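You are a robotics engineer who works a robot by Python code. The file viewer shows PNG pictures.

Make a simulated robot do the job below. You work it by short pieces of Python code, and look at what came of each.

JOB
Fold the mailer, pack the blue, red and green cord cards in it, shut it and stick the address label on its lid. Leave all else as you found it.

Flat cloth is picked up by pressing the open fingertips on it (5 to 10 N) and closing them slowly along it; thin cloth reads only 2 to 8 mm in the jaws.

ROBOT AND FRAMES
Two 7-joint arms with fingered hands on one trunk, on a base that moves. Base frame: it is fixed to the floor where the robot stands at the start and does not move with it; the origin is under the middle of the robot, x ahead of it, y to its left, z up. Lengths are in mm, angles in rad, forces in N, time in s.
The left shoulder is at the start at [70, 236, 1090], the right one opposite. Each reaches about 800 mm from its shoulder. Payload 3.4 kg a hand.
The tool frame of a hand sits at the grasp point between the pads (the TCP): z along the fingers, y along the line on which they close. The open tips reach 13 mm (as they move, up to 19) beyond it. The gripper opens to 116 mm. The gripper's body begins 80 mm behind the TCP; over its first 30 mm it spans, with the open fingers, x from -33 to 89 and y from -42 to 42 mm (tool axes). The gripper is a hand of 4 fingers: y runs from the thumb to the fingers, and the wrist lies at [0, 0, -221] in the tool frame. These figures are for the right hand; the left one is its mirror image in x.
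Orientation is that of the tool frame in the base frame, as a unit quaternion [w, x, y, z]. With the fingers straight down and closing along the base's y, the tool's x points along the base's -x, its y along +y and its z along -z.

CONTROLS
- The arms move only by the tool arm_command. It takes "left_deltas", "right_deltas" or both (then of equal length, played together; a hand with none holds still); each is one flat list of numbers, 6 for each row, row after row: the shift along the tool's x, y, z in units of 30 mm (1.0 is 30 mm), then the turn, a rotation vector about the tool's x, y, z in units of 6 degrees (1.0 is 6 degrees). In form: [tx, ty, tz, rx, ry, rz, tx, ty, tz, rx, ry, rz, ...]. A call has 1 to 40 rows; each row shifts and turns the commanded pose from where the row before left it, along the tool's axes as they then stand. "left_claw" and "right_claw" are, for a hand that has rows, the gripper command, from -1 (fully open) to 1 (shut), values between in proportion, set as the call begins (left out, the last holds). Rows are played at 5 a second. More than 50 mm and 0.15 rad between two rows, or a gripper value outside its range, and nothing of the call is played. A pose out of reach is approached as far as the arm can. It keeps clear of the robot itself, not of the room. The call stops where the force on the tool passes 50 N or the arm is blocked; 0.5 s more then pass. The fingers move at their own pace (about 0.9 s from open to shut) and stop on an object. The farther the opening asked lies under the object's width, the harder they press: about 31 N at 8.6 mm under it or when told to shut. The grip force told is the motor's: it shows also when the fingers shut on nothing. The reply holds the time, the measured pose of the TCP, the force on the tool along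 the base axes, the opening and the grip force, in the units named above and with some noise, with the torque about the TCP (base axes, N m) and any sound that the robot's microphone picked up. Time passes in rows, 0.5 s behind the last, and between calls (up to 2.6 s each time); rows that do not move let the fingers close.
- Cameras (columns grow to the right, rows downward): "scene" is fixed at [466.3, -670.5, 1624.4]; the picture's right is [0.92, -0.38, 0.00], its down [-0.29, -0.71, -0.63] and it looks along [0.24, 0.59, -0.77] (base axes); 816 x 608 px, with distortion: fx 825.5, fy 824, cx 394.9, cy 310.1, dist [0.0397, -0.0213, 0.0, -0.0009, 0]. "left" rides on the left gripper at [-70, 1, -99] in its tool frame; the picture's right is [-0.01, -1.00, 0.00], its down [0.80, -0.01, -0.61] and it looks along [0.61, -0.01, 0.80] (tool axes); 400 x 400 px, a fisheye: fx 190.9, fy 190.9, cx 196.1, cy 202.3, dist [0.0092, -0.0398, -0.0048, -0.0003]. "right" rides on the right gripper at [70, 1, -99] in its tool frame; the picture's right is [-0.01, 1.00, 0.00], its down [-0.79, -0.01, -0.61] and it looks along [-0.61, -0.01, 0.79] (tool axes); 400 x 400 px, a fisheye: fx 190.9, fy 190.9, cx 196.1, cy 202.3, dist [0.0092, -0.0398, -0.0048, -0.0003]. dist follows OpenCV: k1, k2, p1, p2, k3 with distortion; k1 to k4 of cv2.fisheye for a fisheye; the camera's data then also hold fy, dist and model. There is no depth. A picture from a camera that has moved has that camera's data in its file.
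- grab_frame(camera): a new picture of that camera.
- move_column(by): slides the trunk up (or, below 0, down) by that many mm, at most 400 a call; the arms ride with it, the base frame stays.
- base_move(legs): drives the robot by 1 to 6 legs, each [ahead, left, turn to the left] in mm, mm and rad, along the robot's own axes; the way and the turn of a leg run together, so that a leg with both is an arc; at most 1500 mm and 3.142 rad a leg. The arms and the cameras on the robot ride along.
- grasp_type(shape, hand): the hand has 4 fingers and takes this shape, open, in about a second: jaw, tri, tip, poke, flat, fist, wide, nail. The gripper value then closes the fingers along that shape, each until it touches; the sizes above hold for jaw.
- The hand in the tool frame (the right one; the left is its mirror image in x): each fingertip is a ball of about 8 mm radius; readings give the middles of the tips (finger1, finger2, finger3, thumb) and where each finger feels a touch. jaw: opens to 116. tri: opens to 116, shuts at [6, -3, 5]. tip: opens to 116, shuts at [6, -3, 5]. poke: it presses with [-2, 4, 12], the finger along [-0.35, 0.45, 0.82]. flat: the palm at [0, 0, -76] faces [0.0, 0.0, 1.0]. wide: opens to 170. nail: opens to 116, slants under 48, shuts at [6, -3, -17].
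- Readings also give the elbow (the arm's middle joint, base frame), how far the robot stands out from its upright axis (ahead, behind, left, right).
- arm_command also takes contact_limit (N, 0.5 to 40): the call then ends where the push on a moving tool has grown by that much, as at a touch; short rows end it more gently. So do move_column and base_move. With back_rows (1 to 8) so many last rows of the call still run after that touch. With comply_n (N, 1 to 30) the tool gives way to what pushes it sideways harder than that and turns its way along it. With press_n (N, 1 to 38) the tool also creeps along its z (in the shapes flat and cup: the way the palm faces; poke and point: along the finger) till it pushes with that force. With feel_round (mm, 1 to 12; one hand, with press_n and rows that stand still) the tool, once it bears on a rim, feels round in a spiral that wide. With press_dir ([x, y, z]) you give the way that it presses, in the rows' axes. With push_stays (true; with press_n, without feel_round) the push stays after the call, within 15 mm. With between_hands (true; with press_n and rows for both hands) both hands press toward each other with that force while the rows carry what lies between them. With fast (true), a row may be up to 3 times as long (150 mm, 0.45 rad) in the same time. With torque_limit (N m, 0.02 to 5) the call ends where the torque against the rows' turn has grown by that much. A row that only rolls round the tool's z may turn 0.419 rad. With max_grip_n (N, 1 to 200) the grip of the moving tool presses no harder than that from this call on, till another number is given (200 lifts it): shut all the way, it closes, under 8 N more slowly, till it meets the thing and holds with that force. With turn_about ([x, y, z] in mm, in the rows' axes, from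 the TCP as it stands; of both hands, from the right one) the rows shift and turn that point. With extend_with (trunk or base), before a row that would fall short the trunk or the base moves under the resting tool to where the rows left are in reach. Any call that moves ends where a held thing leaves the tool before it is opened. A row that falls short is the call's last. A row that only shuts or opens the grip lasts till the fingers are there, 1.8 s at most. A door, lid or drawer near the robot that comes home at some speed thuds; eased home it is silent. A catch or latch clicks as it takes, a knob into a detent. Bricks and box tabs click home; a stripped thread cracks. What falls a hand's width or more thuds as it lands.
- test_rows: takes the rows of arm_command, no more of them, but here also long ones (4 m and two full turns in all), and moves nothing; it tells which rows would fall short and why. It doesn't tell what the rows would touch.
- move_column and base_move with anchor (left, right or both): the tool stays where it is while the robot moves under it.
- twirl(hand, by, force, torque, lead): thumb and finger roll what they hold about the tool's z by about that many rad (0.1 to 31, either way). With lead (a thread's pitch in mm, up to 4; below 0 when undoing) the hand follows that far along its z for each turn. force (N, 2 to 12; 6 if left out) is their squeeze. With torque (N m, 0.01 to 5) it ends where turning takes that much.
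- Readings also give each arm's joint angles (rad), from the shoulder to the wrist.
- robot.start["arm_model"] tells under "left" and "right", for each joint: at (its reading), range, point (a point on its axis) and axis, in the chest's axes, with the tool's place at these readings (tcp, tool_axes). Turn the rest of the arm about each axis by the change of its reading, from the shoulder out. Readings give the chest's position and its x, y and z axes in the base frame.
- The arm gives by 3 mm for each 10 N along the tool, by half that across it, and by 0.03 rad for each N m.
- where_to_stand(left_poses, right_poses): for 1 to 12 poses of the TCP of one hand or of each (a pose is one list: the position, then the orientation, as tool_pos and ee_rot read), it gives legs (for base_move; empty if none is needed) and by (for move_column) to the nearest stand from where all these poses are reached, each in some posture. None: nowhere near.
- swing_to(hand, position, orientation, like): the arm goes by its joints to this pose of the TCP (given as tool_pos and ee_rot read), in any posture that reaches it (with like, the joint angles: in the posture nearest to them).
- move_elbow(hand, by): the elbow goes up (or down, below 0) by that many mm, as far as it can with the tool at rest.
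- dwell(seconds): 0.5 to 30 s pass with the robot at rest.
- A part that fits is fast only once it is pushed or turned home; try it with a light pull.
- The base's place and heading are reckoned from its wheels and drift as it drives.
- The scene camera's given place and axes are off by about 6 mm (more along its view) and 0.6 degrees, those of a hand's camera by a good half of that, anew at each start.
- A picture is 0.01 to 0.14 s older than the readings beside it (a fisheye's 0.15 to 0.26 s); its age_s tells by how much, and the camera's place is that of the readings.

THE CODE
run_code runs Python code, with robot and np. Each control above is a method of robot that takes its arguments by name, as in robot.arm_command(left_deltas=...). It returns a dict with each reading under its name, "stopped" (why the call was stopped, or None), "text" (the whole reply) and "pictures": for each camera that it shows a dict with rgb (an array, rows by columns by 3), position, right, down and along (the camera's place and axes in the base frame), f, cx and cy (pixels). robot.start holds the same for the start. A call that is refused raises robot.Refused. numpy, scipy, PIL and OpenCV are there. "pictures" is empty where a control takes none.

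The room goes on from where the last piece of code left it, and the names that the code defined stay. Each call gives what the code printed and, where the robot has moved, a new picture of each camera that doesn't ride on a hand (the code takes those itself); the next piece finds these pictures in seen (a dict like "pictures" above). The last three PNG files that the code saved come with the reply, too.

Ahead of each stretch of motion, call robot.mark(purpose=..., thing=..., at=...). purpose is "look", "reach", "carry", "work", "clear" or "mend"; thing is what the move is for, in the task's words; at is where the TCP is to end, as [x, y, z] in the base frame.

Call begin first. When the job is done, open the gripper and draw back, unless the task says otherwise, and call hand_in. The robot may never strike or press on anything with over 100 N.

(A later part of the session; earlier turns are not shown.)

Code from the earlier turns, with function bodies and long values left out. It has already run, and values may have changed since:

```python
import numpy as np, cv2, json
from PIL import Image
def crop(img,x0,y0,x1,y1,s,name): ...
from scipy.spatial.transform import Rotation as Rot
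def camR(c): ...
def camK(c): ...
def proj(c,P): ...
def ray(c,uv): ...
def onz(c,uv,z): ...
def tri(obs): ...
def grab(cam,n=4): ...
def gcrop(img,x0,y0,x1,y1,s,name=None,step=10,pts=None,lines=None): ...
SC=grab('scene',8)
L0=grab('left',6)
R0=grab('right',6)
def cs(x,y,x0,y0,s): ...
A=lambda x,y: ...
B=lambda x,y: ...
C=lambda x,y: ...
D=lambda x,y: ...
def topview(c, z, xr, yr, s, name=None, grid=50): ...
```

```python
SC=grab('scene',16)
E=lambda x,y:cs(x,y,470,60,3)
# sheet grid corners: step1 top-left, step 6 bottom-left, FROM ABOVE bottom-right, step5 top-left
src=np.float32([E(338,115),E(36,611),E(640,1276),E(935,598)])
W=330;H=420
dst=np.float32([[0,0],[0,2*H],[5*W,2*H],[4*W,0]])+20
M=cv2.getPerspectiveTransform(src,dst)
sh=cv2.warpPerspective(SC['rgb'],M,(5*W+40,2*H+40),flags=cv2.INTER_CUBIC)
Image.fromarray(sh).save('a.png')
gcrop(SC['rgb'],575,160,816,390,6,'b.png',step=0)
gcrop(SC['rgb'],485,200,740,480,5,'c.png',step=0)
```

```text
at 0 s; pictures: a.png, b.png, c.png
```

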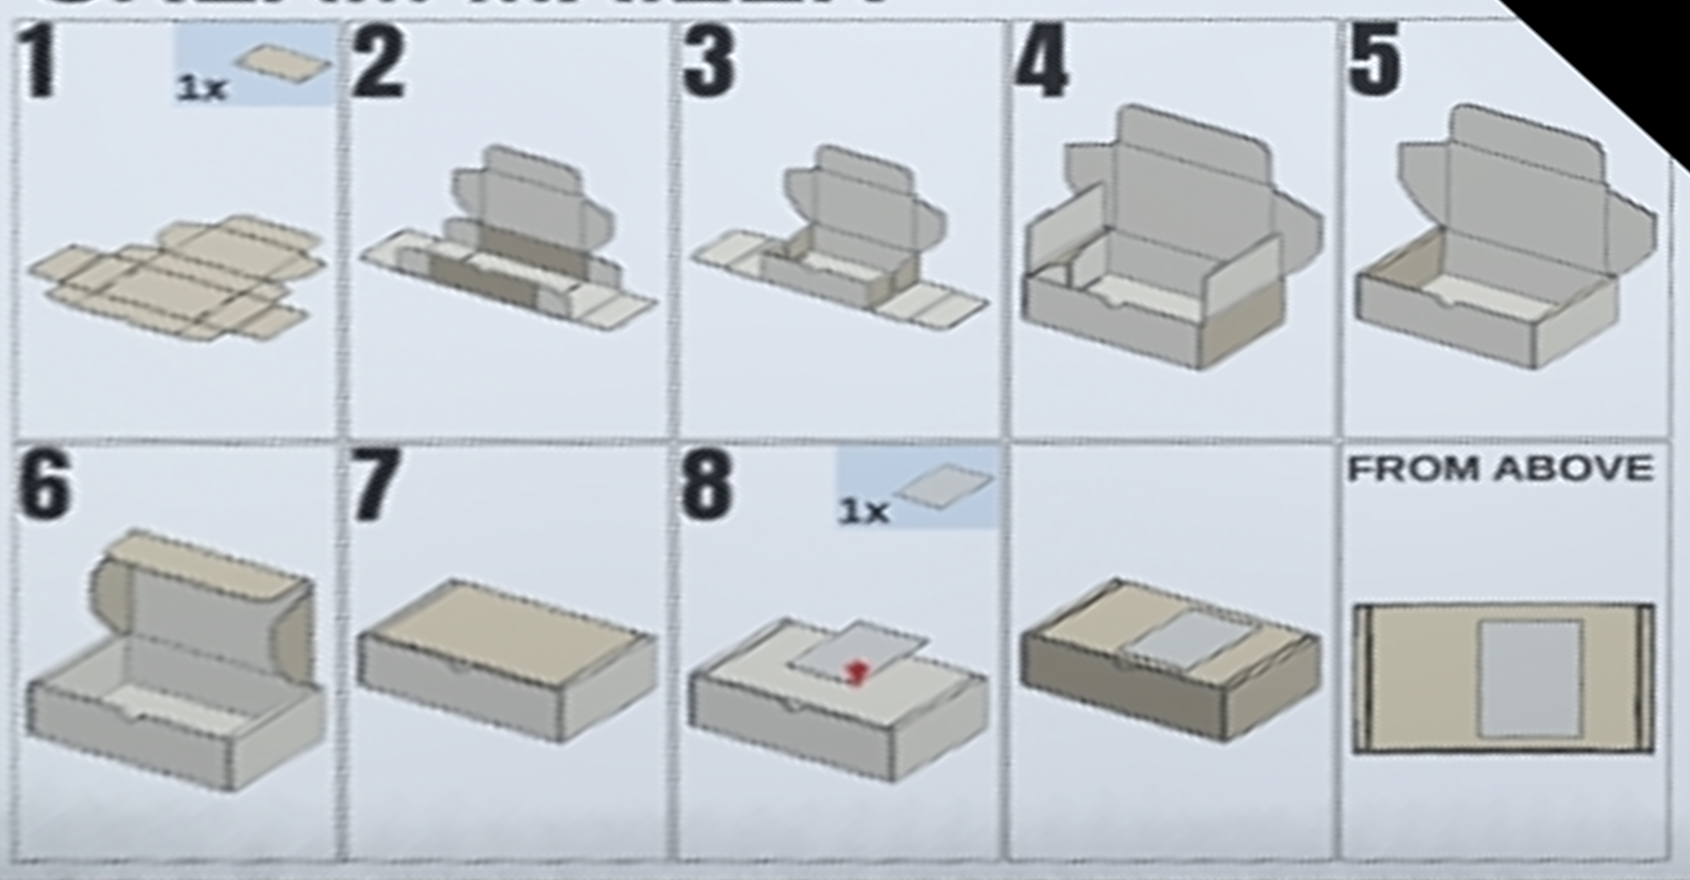

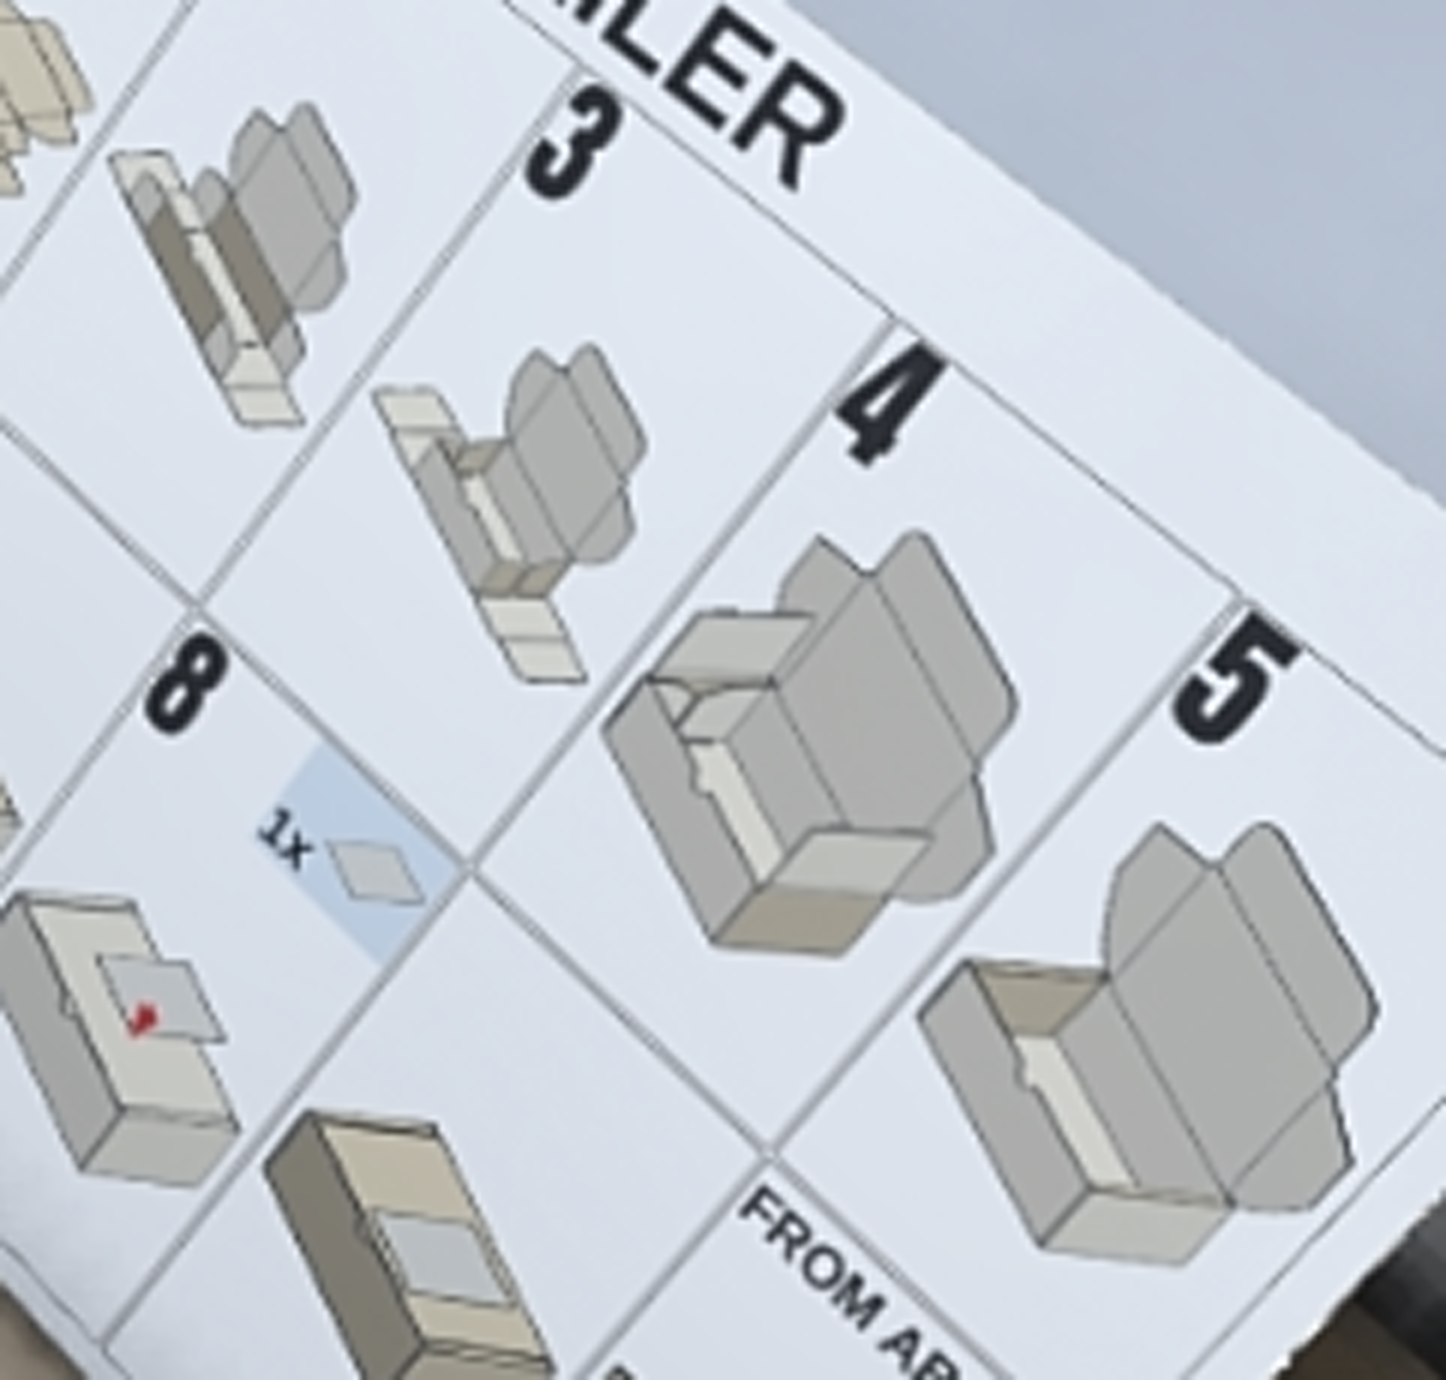

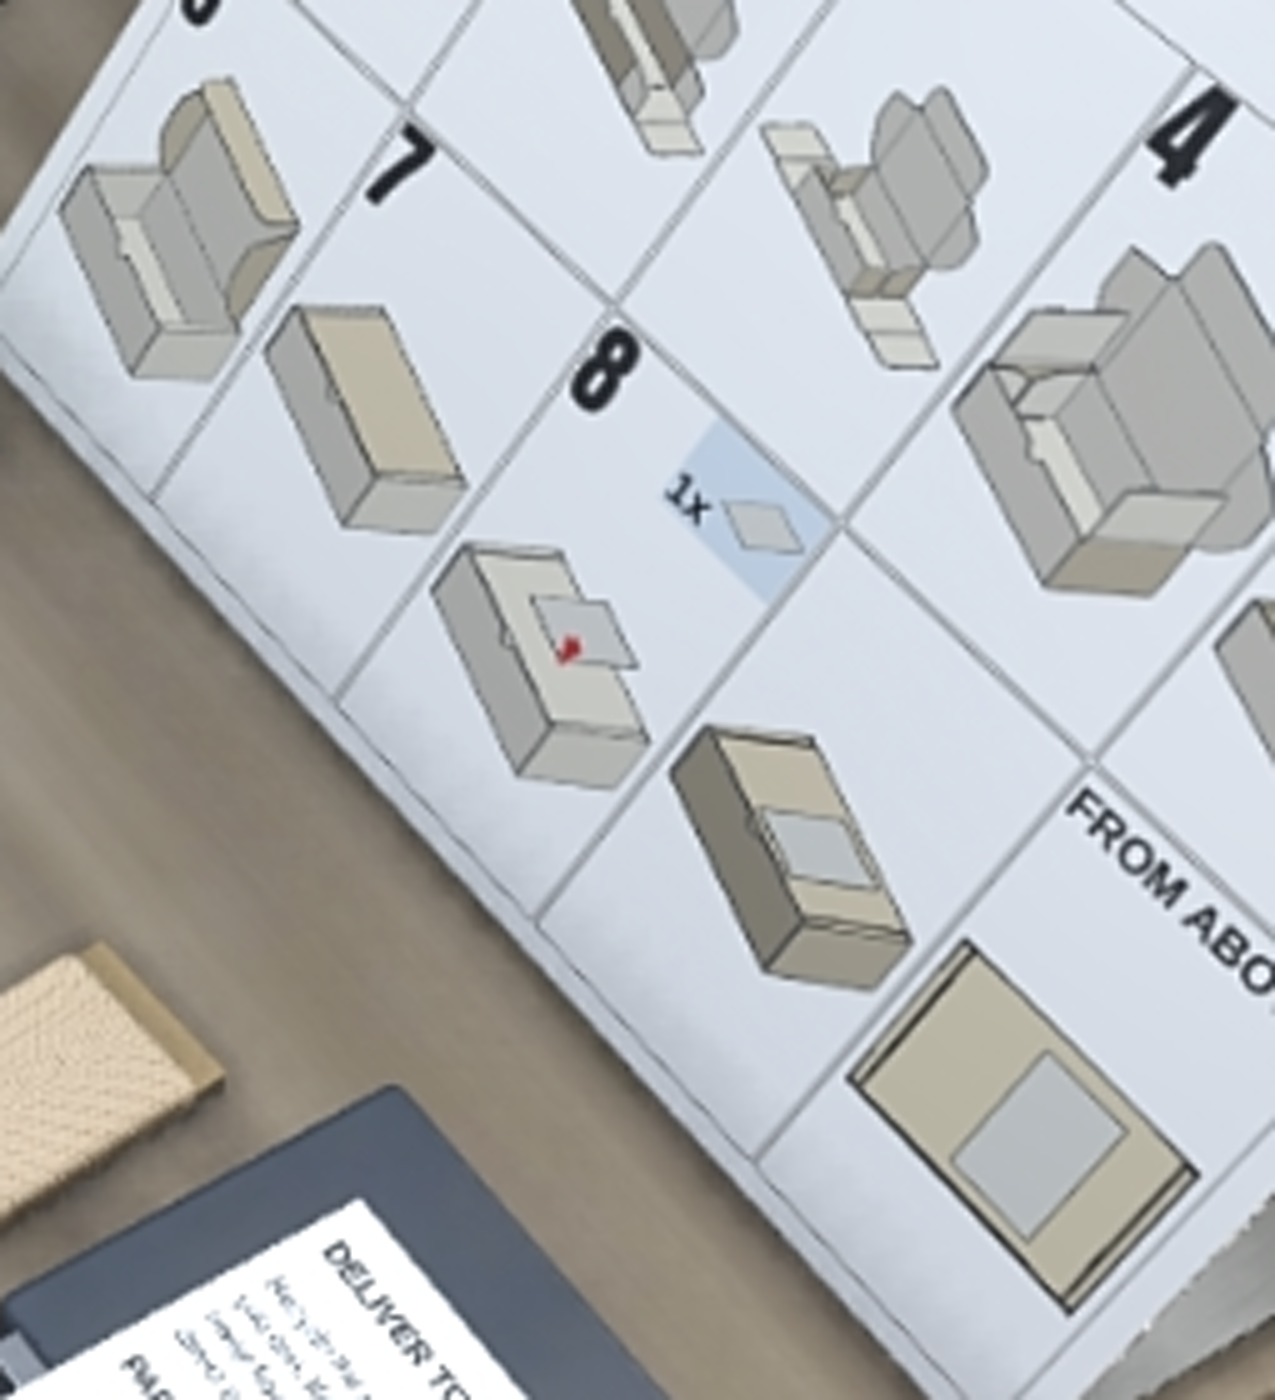

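```python
gcrop(SC['rgb'],0,0,420,420,3,'a.png',step=10)
gcrop(L0['rgb'],0,40,260,300,5,'b.png')
gcrop(R0['rgb'],220,0,400,220,6,'c.png')
```

```text
at 0 s; pictures: a.png, b.png, c.png
```

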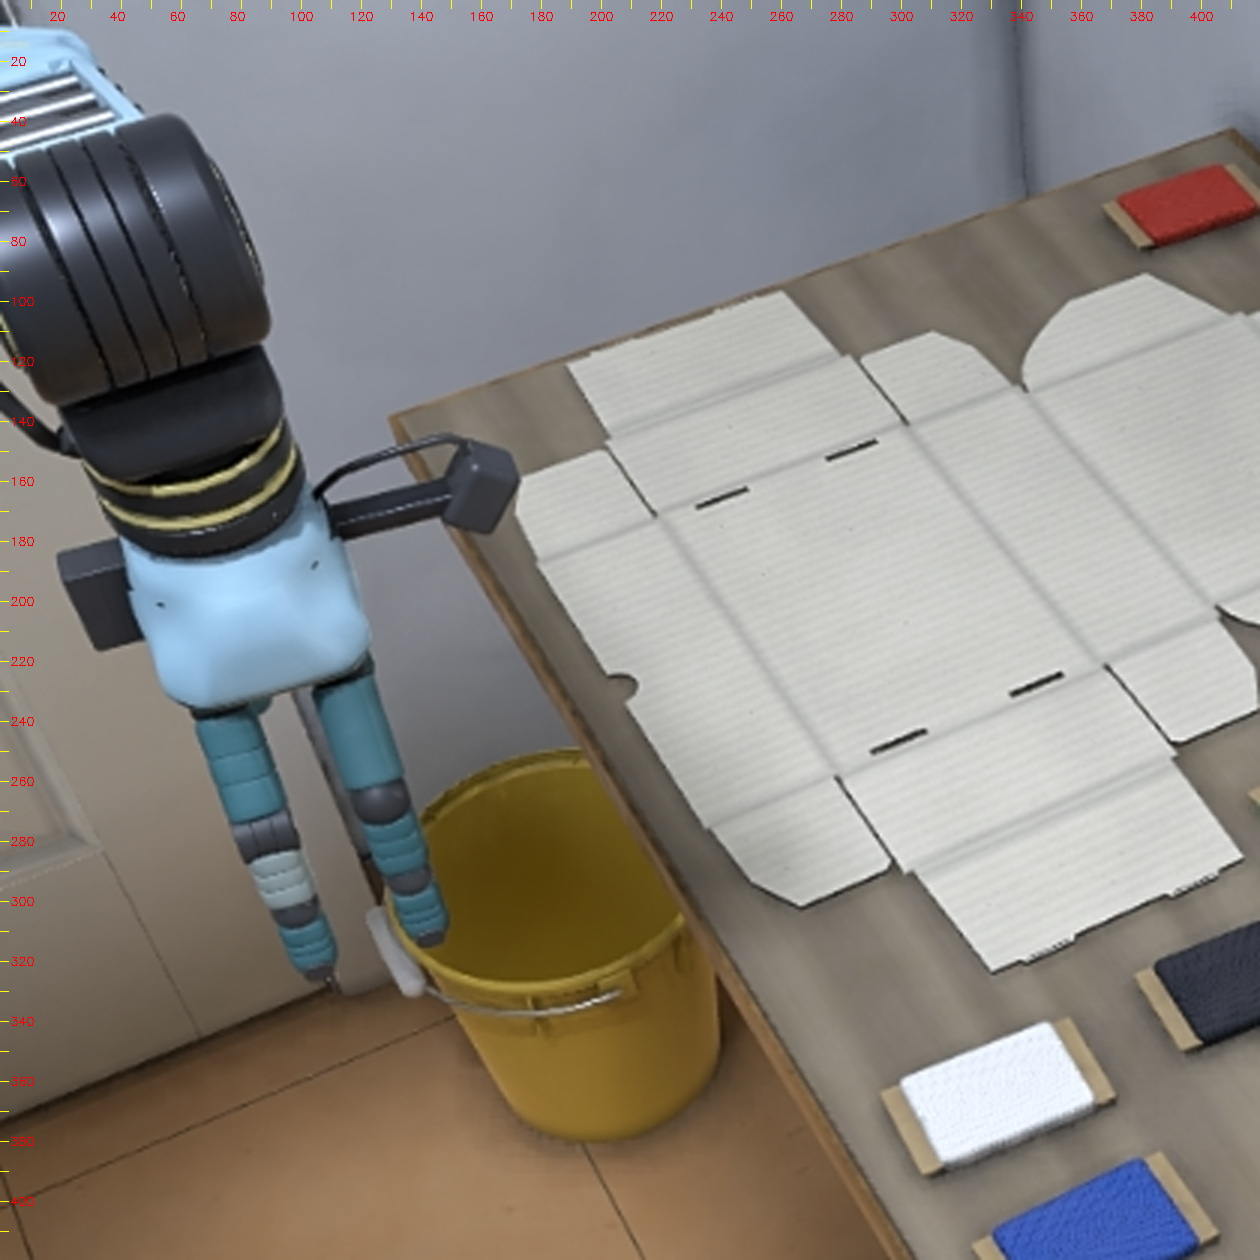

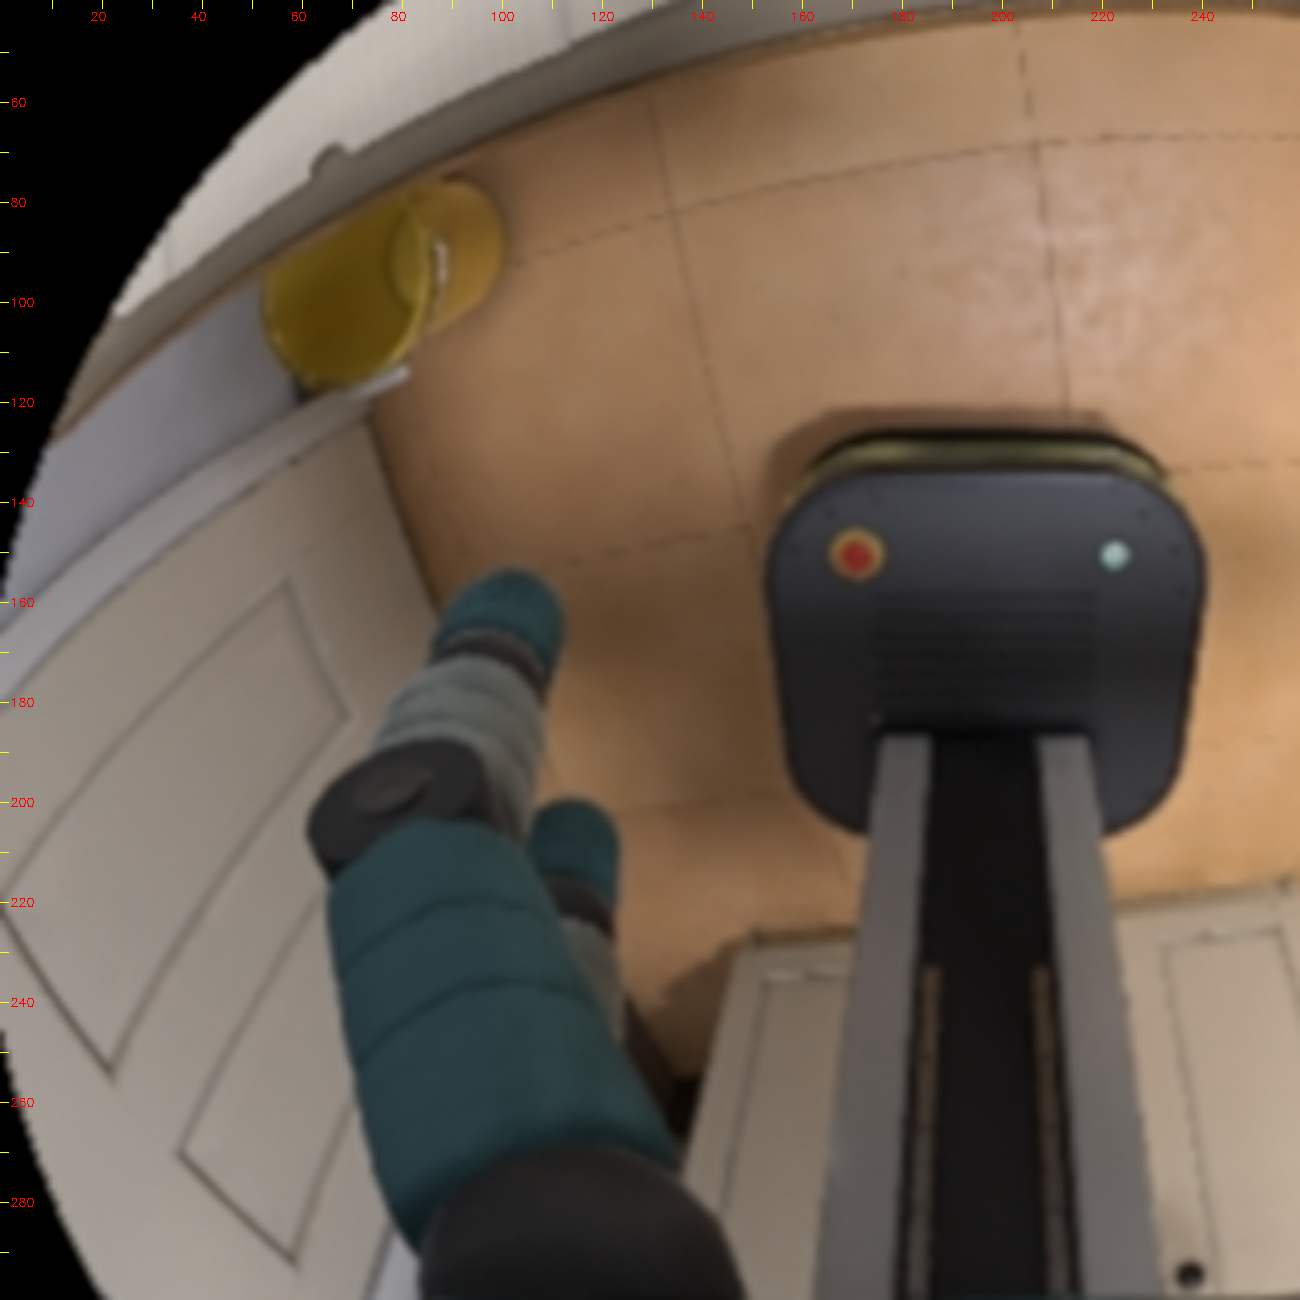

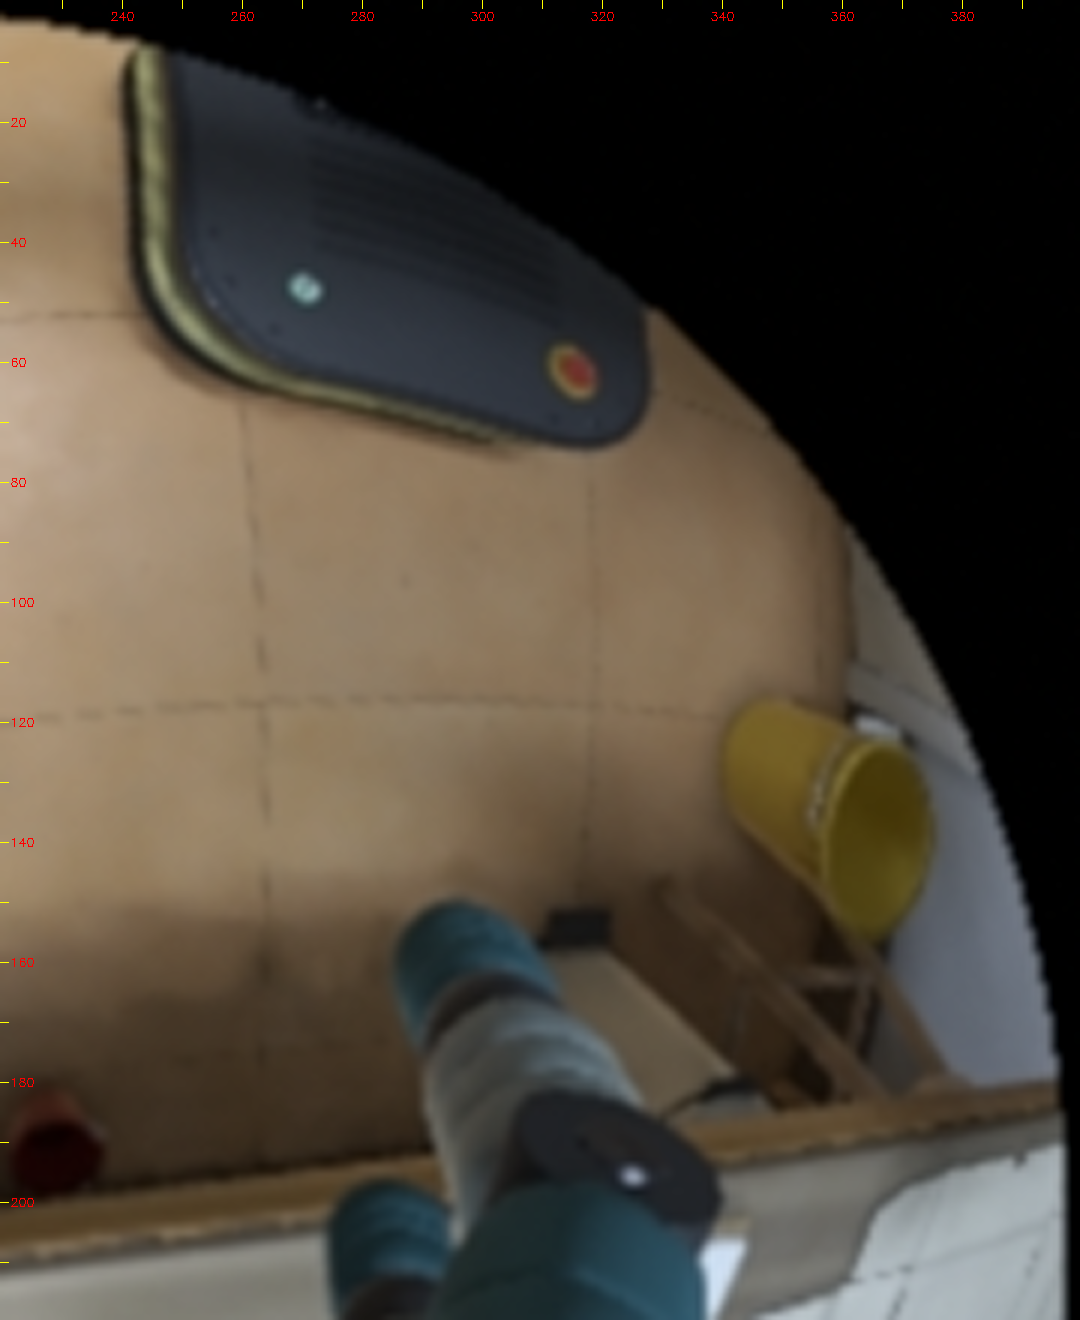

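```python
a=topview(L0,0,(-500,1300),(-700,1300),0.45,grid=100)
b=topview(R0,0,(-500,1300),(-700,1300),0.45,grid=100)
Image.fromarray(np.hstack([a,b])).save('a.png')
for uv in [(0,373),(105,332),(200,380)]: print(onz(SC,uv,0).round())
# fit of the blank
for n,q in dict(bl_near=(449,1063),br_near=(877,1001),br_far=(833,708),bl_far=(407,772)).items():
    print(n,1120-q[1]/2,580-q[0]/2)
```

```text
[ 33. 740.   0.]
[283. 770.   0.]
[464. 539.   0.]
bl_near 588.5 355.5
br_near 619.5 141.5
br_far 766.0 163.5
bl_far 734.0 376.5
at 0 s; pictures: a.png
```

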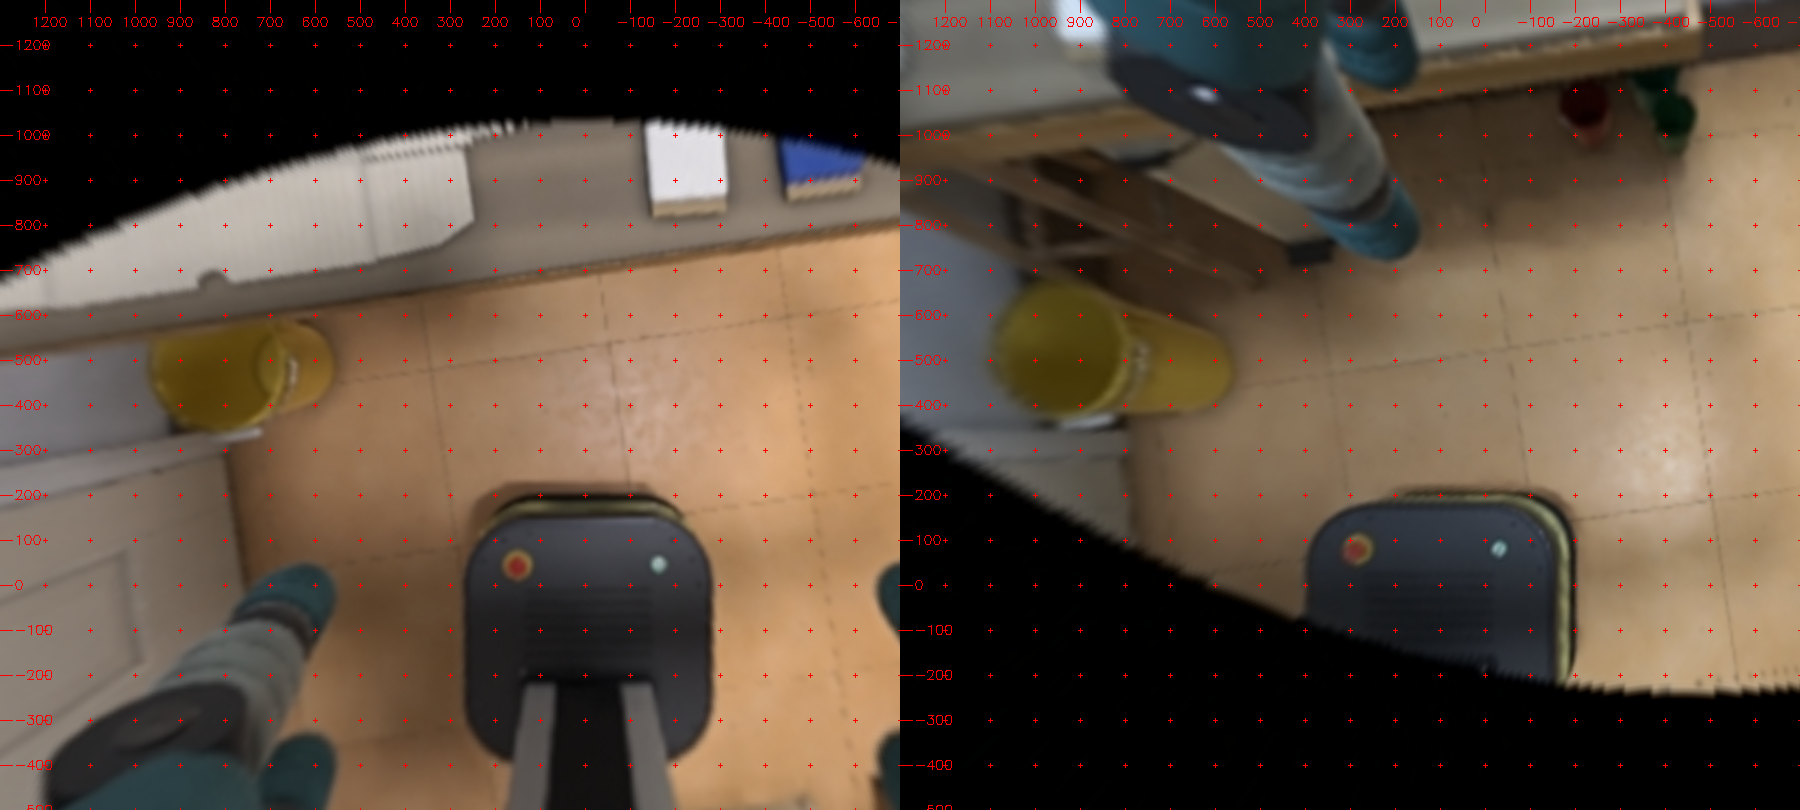

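```python
from scipy.optimize import least_squares
AM=robot.start['arm_model']
def q2R(q): return Rot.from_quat([q[1],q[2],q[3],q[0]]).as_matrix()
def R2q(R):
    q=Rot.from_matrix(R).as_quat(); return [float(q[3]),float(q[0]),float(q[1]),float(q[2])]
def rv(ax,deg):
    ax=np.array(ax,float); return Rot.from_rotvec(ax/np.linalg.norm(ax)*np.radians(deg)).as_matrix()
def fk(h,q):
    m=AM[h]; R=np.eye(3); t=np.zeros(3); pts=[]
    for i in range(7):
        p=np.array(m['point'][i]); a=np.array(m['axis'][i]); a=a/np.linalg.norm(a)
        pts.append(R@p+t)
        Ri=Rot.from_rotvec(a*(q[i]-m['at'][i])).as_matrix()
        t=R@(p-Ri@p)+t; R=R@Ri
    return R@np.array(m['tcp'])+t, R@np.array(m['tool_axes']).T, np.array(pts)
def ik(h,p,R,q0,w=0.5):
    m=AM[h]; rg=np.array(m['range']); q0=np.clip(q0,rg[:,0]+1e-3,rg[:,1]-1e-3)
    def f(q):
        a,b,_=fk(h,q); return np.r_[a-p,200*Rot.from_matrix(b@R.T).as_rotvec(),w*(q-q0)]
    s=least_squares(f,q0,bounds=(rg[:,0],rg[:,1])); return s.x,np.linalg.norm(s.fun[:6])
# box frame (u away from the robot, v to the left), first guess from the scene picture
BX=dict(c=np.array([677.,259.3,755.]),yaw=8.3)
def RB(): return rv([0,0,1],BX['yaw'])
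def W(u,v=None,z=None):
    p=np.array(u if v is None else [u,v,z],float); return BX['c']+p@RB().T
def U(p): return (np.array(p,float)-BX['c'])@RB()
def ori(z,y):
    z=np.array(z,float); z/=np.linalg.norm(z); y=np.array(y,float); y=y-z*(y@z); y/=np.linalg.norm(y)
    return np.c_[np.cross(y,z),y,z]
s_,c_=lambda d:np.sin(np.radians(d)),lambda d:np.cos(np.radians(d))
for stand,hz in [((-440,-10),1090),((-440,-10),1170)]:
  print(stand,hz)
  ch=np.array([stand[0],stand[1],hz-755.])
  for n,h,p,R in [
   ('L hold','left',(20,50,13),ori((0,0,-1),(0,1,0))),
   ('L hold y=u','left',(20,50,13),ori((0,-.2,-1),(1,0,0))),
   ('L hold y=-u','left',(20,50,13),ori((0,-.2,-1),(-1,0,0))),
   ('R front y=u','right',(-125,-60,0),ori((.25,0,-1),(1,0,0))),
   ('R front y=-u','right',(-125,-60,0),ori((.25,0,-1),(-1,0,0))),
   ('L wing','left',(185,135,0),ori((.25,-.35,-1),(-.55,.83,0))),
   ('L side','left',(0,235,0),ori((0,-.3,-1),(0,1,0))),
   ('L side top','left',(0,100,140),ori((0,0,-1),(0,1,0))),
   ('R side','right',(0,-235,0),ori((0,.3,-1),(0,1,0))),
   ('R side top','right',(0,-100,140),ori((0,0,-1),(0,1,0))),
   ('L red','left',(305,204,13),ori((.3,0,-1),(0,1,0))),
   ]:
    q,e=ik(h,np.array(p)-ch,R,np.array(AM[h]['at']))
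    print(n,round(e,1),q.round(2),(fk(h,q)[2][3]+ch).round())
```

```text
(-440, -10) 1090
L hold 0.0 [ 1.26  0.44 -1.5   1.61 -1.85  1.52 -0.4 ] [-124.  317.  258.]
L hold y=u 0.0 [ 1.24  0.57 -1.49  1.68 -1.76  1.33 -2.05] [-139.  352.  259.]
L hold y=-u 0.0 [ 1.07  0.54 -1.27  1.68 -1.9   1.46  1.06] [-151.  346.  222.]
R front y=u 0.0 [ 0.25  0.33 -0.96  2.28  0.21 -2.01  1.08] [-291. -310.   81.]
R front y=-u 0.0 [ 0.86  0.55 -1.44  2.28  0.69 -1.76 -1.55] [-182. -363.  177.]
L wing 0.0 [ 1.15  0.51 -1.27  1.08 -1.75  1.11 -0.5 ] [-139.  337.  241.]
L side 0.0 [ 1.08  1.14 -1.37  1.83 -1.59  1.21 -0.95] [-247.  465.  275.]
L side top 0.0 [ 1.4   0.63 -1.3   1.84 -1.66  1.77 -0.38] [-137.  366.  303.]
R side 0.0 [ 0.6   0.97 -0.76  1.84  1.32 -1.46 -0.94] [-259. -459.  207.]
R side top 0.0 [ 1.13  0.46 -0.99  1.82  1.25 -2.01 -0.41] [-135. -346.  241.]
L red 32.1 [ 1.35  0.06 -1.34  0.2  -1.89  1.   -1.42] [-103.  217.  281.]
(-440, -10) 1170
L hold 0.0 [ 1.15  0.39 -1.59  1.47 -1.94  1.36 -0.45] [-131.  304.  308.]
L hold y=u 0.0 [ 1.16  0.52 -1.61  1.54 -1.83  1.15 -2.1 ] [-142.  338.  314.]
L hold y=-u 0.0 [ 0.94  0.5  -1.33  1.54 -2.    1.32  0.98] [-163.  334.  272.]
R front y=u 0.0 [ 0.12  0.37 -0.98  2.11  0.1  -1.74  1.04] [-325. -321.  156.]
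R front y=-u 0.0 [ 0.72  0.55 -1.53  2.11  0.5  -1.58 -1.61] [-208. -363.  230.]
L wing 0.0 [ 1.06  0.39 -1.3   0.85 -1.74  0.96 -0.65] [-139.  307.  292.]
L side 0.0 [ 0.96  1.05 -1.43  1.67 -1.66  1.05 -1.02] [-238.  451.  326.]
L side top 0.0 [ 1.3   0.64 -1.42  1.83 -1.79  1.61 -0.4 ] [-144.  369.  355.]
R side 0.0 [ 0.51  0.89 -0.83  1.68  1.22 -1.31 -1.04] [-264. -444.  261.]
R side top 0.0 [ 0.95  0.48 -1.02  1.8   1.07 -1.89 -0.48] [-157. -348.  280.]
L red 48.1 [ 1.21  0.07 -1.32  0.2  -1.94  0.83 -1.4 ] [-113.  218.  325.]
at 0 s; pictures: none, as the robot has not moved
```

```python
ST={}
def upd(r,show=True):
    global LAST
    LAST=r
    for k,v in r.items():
        if k not in('pictures','text'): ST[k]=v
    if show: rep(r)
    return r
def pos(h): return np.array(ST[h+'_tool_pos'],float)
def rot(h): return q2R(ST[h+'_ee_rot'])
def rep(r=None):
    r=r or LAST
    print('t',r.get('time_s'),'stopped:',r.get('stopped'))
    for h in('left','right'):
        if h+'_tool_pos' in r:
            print(' ',h,'U',U(pos(h)).round(1),'z',(RB().T@rot(h)[:,2]).round(2),'y',(RB().T@rot(h)[:,1]).round(2),'F',(RB().T@np.array(r[h+'_wrist_force'])).round(1),'w',r[h+'_width'],'g',r[h+'_finger_force'],'elb',U(r[h+'_elbow']).round())
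    known=('time_s','_tool_pos','_ee_rot','_wrist_force','_torque','_width','_finger_force','_shape','_fingertips','_joint angles','_elbow','trunk travel','robot x','stands out','chest ')
    for ln in r['text'].split('\n'):
        if not any(k in ln.split(':')[0] for k in known): print('  |',ln)
upd(robot.start,False)
tgt=W(-440,-10,0)[:2]-np.array(ST['robot x, y, heading'][:2]); th=np.radians(8.3)-ST['robot x, y, heading'][2]
V=np.array([[np.sin(th)/th,-(1-np.cos(th))/th],[(1-np.cos(th))/th,np.sin(th)/th]])
leg=np.linalg.solve(V,tgt); print(tgt,leg,th)
robot.mark(purpose='reach',thing='mailer',at=[float(x) for x in W(-30,-10,300)])
r=upd(robot.base_move(legs=[[float(leg[0]),float(leg[1]),float(th)]]))
r=upd(robot.move_column(by=60))
print(r['text'])
SC1=grab('scene',6); L1=grab('left'); R1=grab('right')
def hands(L,R,name='hands.png',s=2):
    Image.fromarray(cv2.resize(np.hstack([L['rgb'],R['rgb']]),None,fx=s,fy=s,interpolation=cv2.INTER_CUBIC)).save(name)
hands(L1,R1)
```

```text
[243.95221482 184.78801367] [256.65017985 167.17419146] 0.14186232791552936
t 2.8 stopped: None
  left U [-29.5 -13.1 230.6] z [-0.  0. -1.] y [0. 1. 0.] F [0.4 0.1 0.8] w 115.9 g 0.0 elb [-97. 267. 347.]
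  right U [ -50.5 -459.1  236.7] z [ 0.  0. -1.] y [0. 1. 0.] F [-0.2 -0.3  0.7] w 116.1 g 0.0 elb [-321. -520.  328.]
t 4.0 stopped: None
  left U [-28.3 -12.3 290.2] z [-0.  0. -1.] y [0. 1. 0.] F [ 0.2 -0.4  0.2] w 115.9 g 0.0 elb [-97. 266. 406.]
  right U [ -49.9 -459.3  296.1] z [ 0.  0. -1.] y [0. 1. 0.] F [-0.1 -0.8  0.7] w 116.1 g 0.0 elb [-322. -519.  390.]
time_s: 4.0
left_tool_pos: [650.8, 243.0, 1045.2]
left_ee_rot: [-0.001, -0.07, 0.998, 0.001]
left_wrist_force: [0.3, -0.4, 0.2]
left_torque: [0.0, 0.0, 0.01]
left_width: 115.9
left_finger_force: 0.0
left_shape: jaw
left_fingertips: [[-19.0, 65.8, 5.1], [19.4, 66.0, 4.4], [19.2, -66.3, 5.2], [-18.9, -65.8, 4.9]]
left_joint angles: [1.581, 0.26, -1.22, 1.681, -1.52, 1.92, -0.14]
left_elbow: [542.8, 508.9, 1161.0]
right_tool_pos: [693.9, -202.4, 1051.1]
right_ee_rot: [0.0, -0.071, 0.997, 0.001]
right_wrist_force: [0.0, -0.8, 0.7]
right_torque: [-0.01, 0.02, 0.02]
right_width: 116.1
right_finger_force: 0.0
right_shape: jaw
right_fingertips: [[19.4, 66.2, 5.3], [-19.5, 65.8, 4.9], [-19.0, -66.4, 4.7], [19.0, -65.0, 5.5]]
right_joint angles: [0.949, 1.468, -0.518, 1.822, 1.621, -2.005, -1.237]
right_elbow: [433.4, -300.4, 1145.2]
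trunk travel left (down, up): [-656.0, 284.0]
robot x, y, heading: [242.4, 184.1, 0.142]
stands out: [507.0, 263.0, 343.0, 569.0]
chest position: [247.0, 182.5, 1149.2]
chest axes: [[0.9899, 0.1419, -0.0022], [-0.1419, 0.9899, 0.0014], [0.0024, -0.0011, 1.0]]
at 4 s; pictures: scene, hands.png
```

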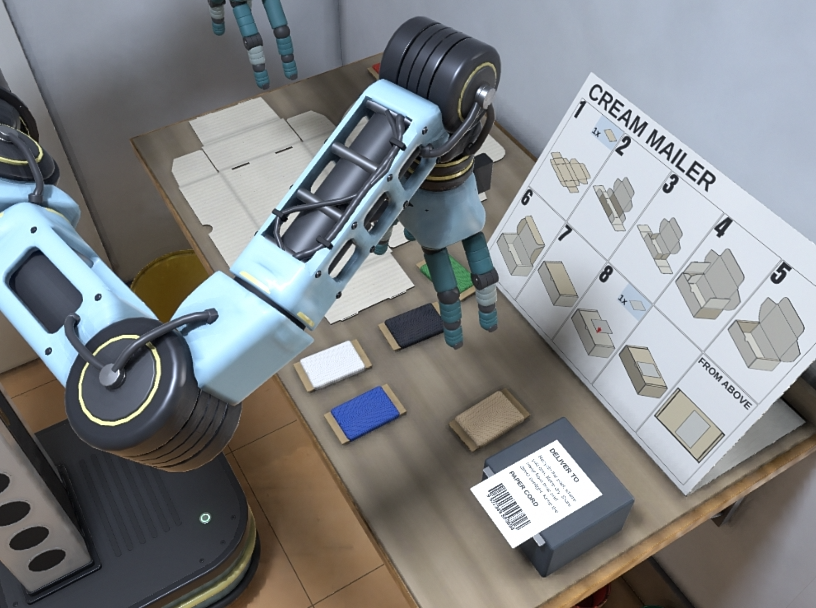

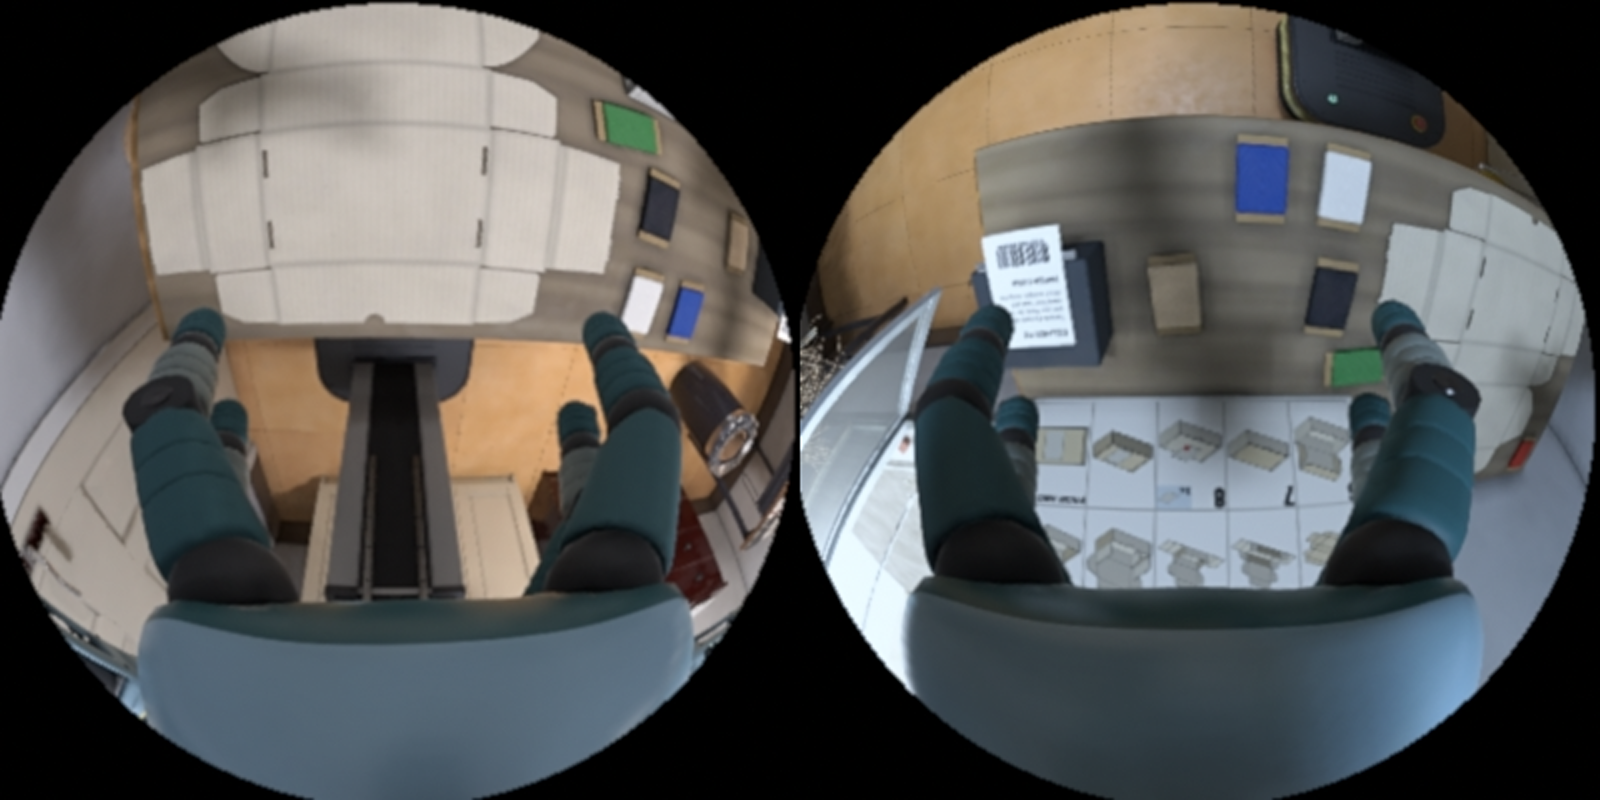

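```python
def boxview(c,z,ur,vr,s,name=None,grid=20,lab=40,lines=None):
    us=np.arange(ur[1],ur[0],-1/s); vs=np.arange(vr[1],vr[0],-1/s)
    X,Y=np.meshgrid(us,vs,indexing='ij'); P=W(np.c_[X.ravel(),Y.ravel(),np.full(X.size,z)])
    uv=proj(c,P).astype(np.float32).reshape(X.shape+(2,))
    im=cv2.remap(c['rgb'],uv[...,0],uv[...,1],cv2.INTER_CUBIC)
    T=lambda u,v:(int(round((vr[1]-v)*s)),int(round((ur[1]-u)*s)))
    if grid:
      for x in range(int(np.ceil(ur[0]/grid))*grid,int(ur[1]),grid):
        if x%lab==0: cv2.putText(im,str(x),(2,T(x,0)[1]+4),0,0.4,(255,0,0),1)
        for y in range(int(np.ceil(vr[0]/grid))*grid,int(vr[1]),grid):
            cv2.drawMarker(im,T(x,y),(255,0,0),cv2.MARKER_CROSS,3,1)
      for y in range(int(np.ceil(vr[0]/grid))*grid,int(vr[1]),grid):
        if y%lab==0: cv2.putText(im,str(y),(T(0,y)[0]-12,14),0,0.4,(255,0,0),1)
    if lines is not None:
        for L in lines:
            for a,b in zip(L[:-1],L[1:]): cv2.line(im,T(*a[:2]),T(*b[:2]),(255,0,255),1,cv2.LINE_AA)
    if name: Image.fromarray(im).save(name)
    return im
L1=grab('left',10); R1=grab('right',10)
boxview(L1,0,(-190,230),(-330,310),2.5,'a.png')
boxview(SC,0,(-190,370),(-330,310),2.5,'b.png')
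robot.mark(purpose='reach',thing='mailer front wall',at=[float(x) for x in W(-125,-70,40)])
r=upd(robot.grasp_type(shape='nail',hand='right'))
print(r['right_fingertips'])
SC2=grab('scene',6); R2=grab('right')
a=gcrop(SC2['rgb'],380,170,540,370,4); b=cv2.resize(R2['rgb'],None,fx=2,fy=2,interpolation=cv2.INTER_CUBIC)
Image.fromarray(np.hstack([a,b])).save('c.png')
```

```text
t 4.9 stopped: None
  left U [-28.  -12.4 290.7] z [-0.  0. -1.] y [0. 1. 0.] F [-0.9  0.7  0. ] w 115.9 g 0.1 elb [-96. 267. 404.]
  right U [ -49.7 -459.3  296.5] z [ 0.  0. -1.] y [0. 1. 0.] F [-0.4 -0.4  0.1] w 116.1 g 0.0 elb [-322. -519.  390.]
[[19.4, 66.2, 5.3], [-19.5, 65.8, 4.9], [-19.0, -66.4, 4.7], [19.0, -65.0, 5.5]]
at 5 s; pictures: scene, a.png, b.png, c.png
```

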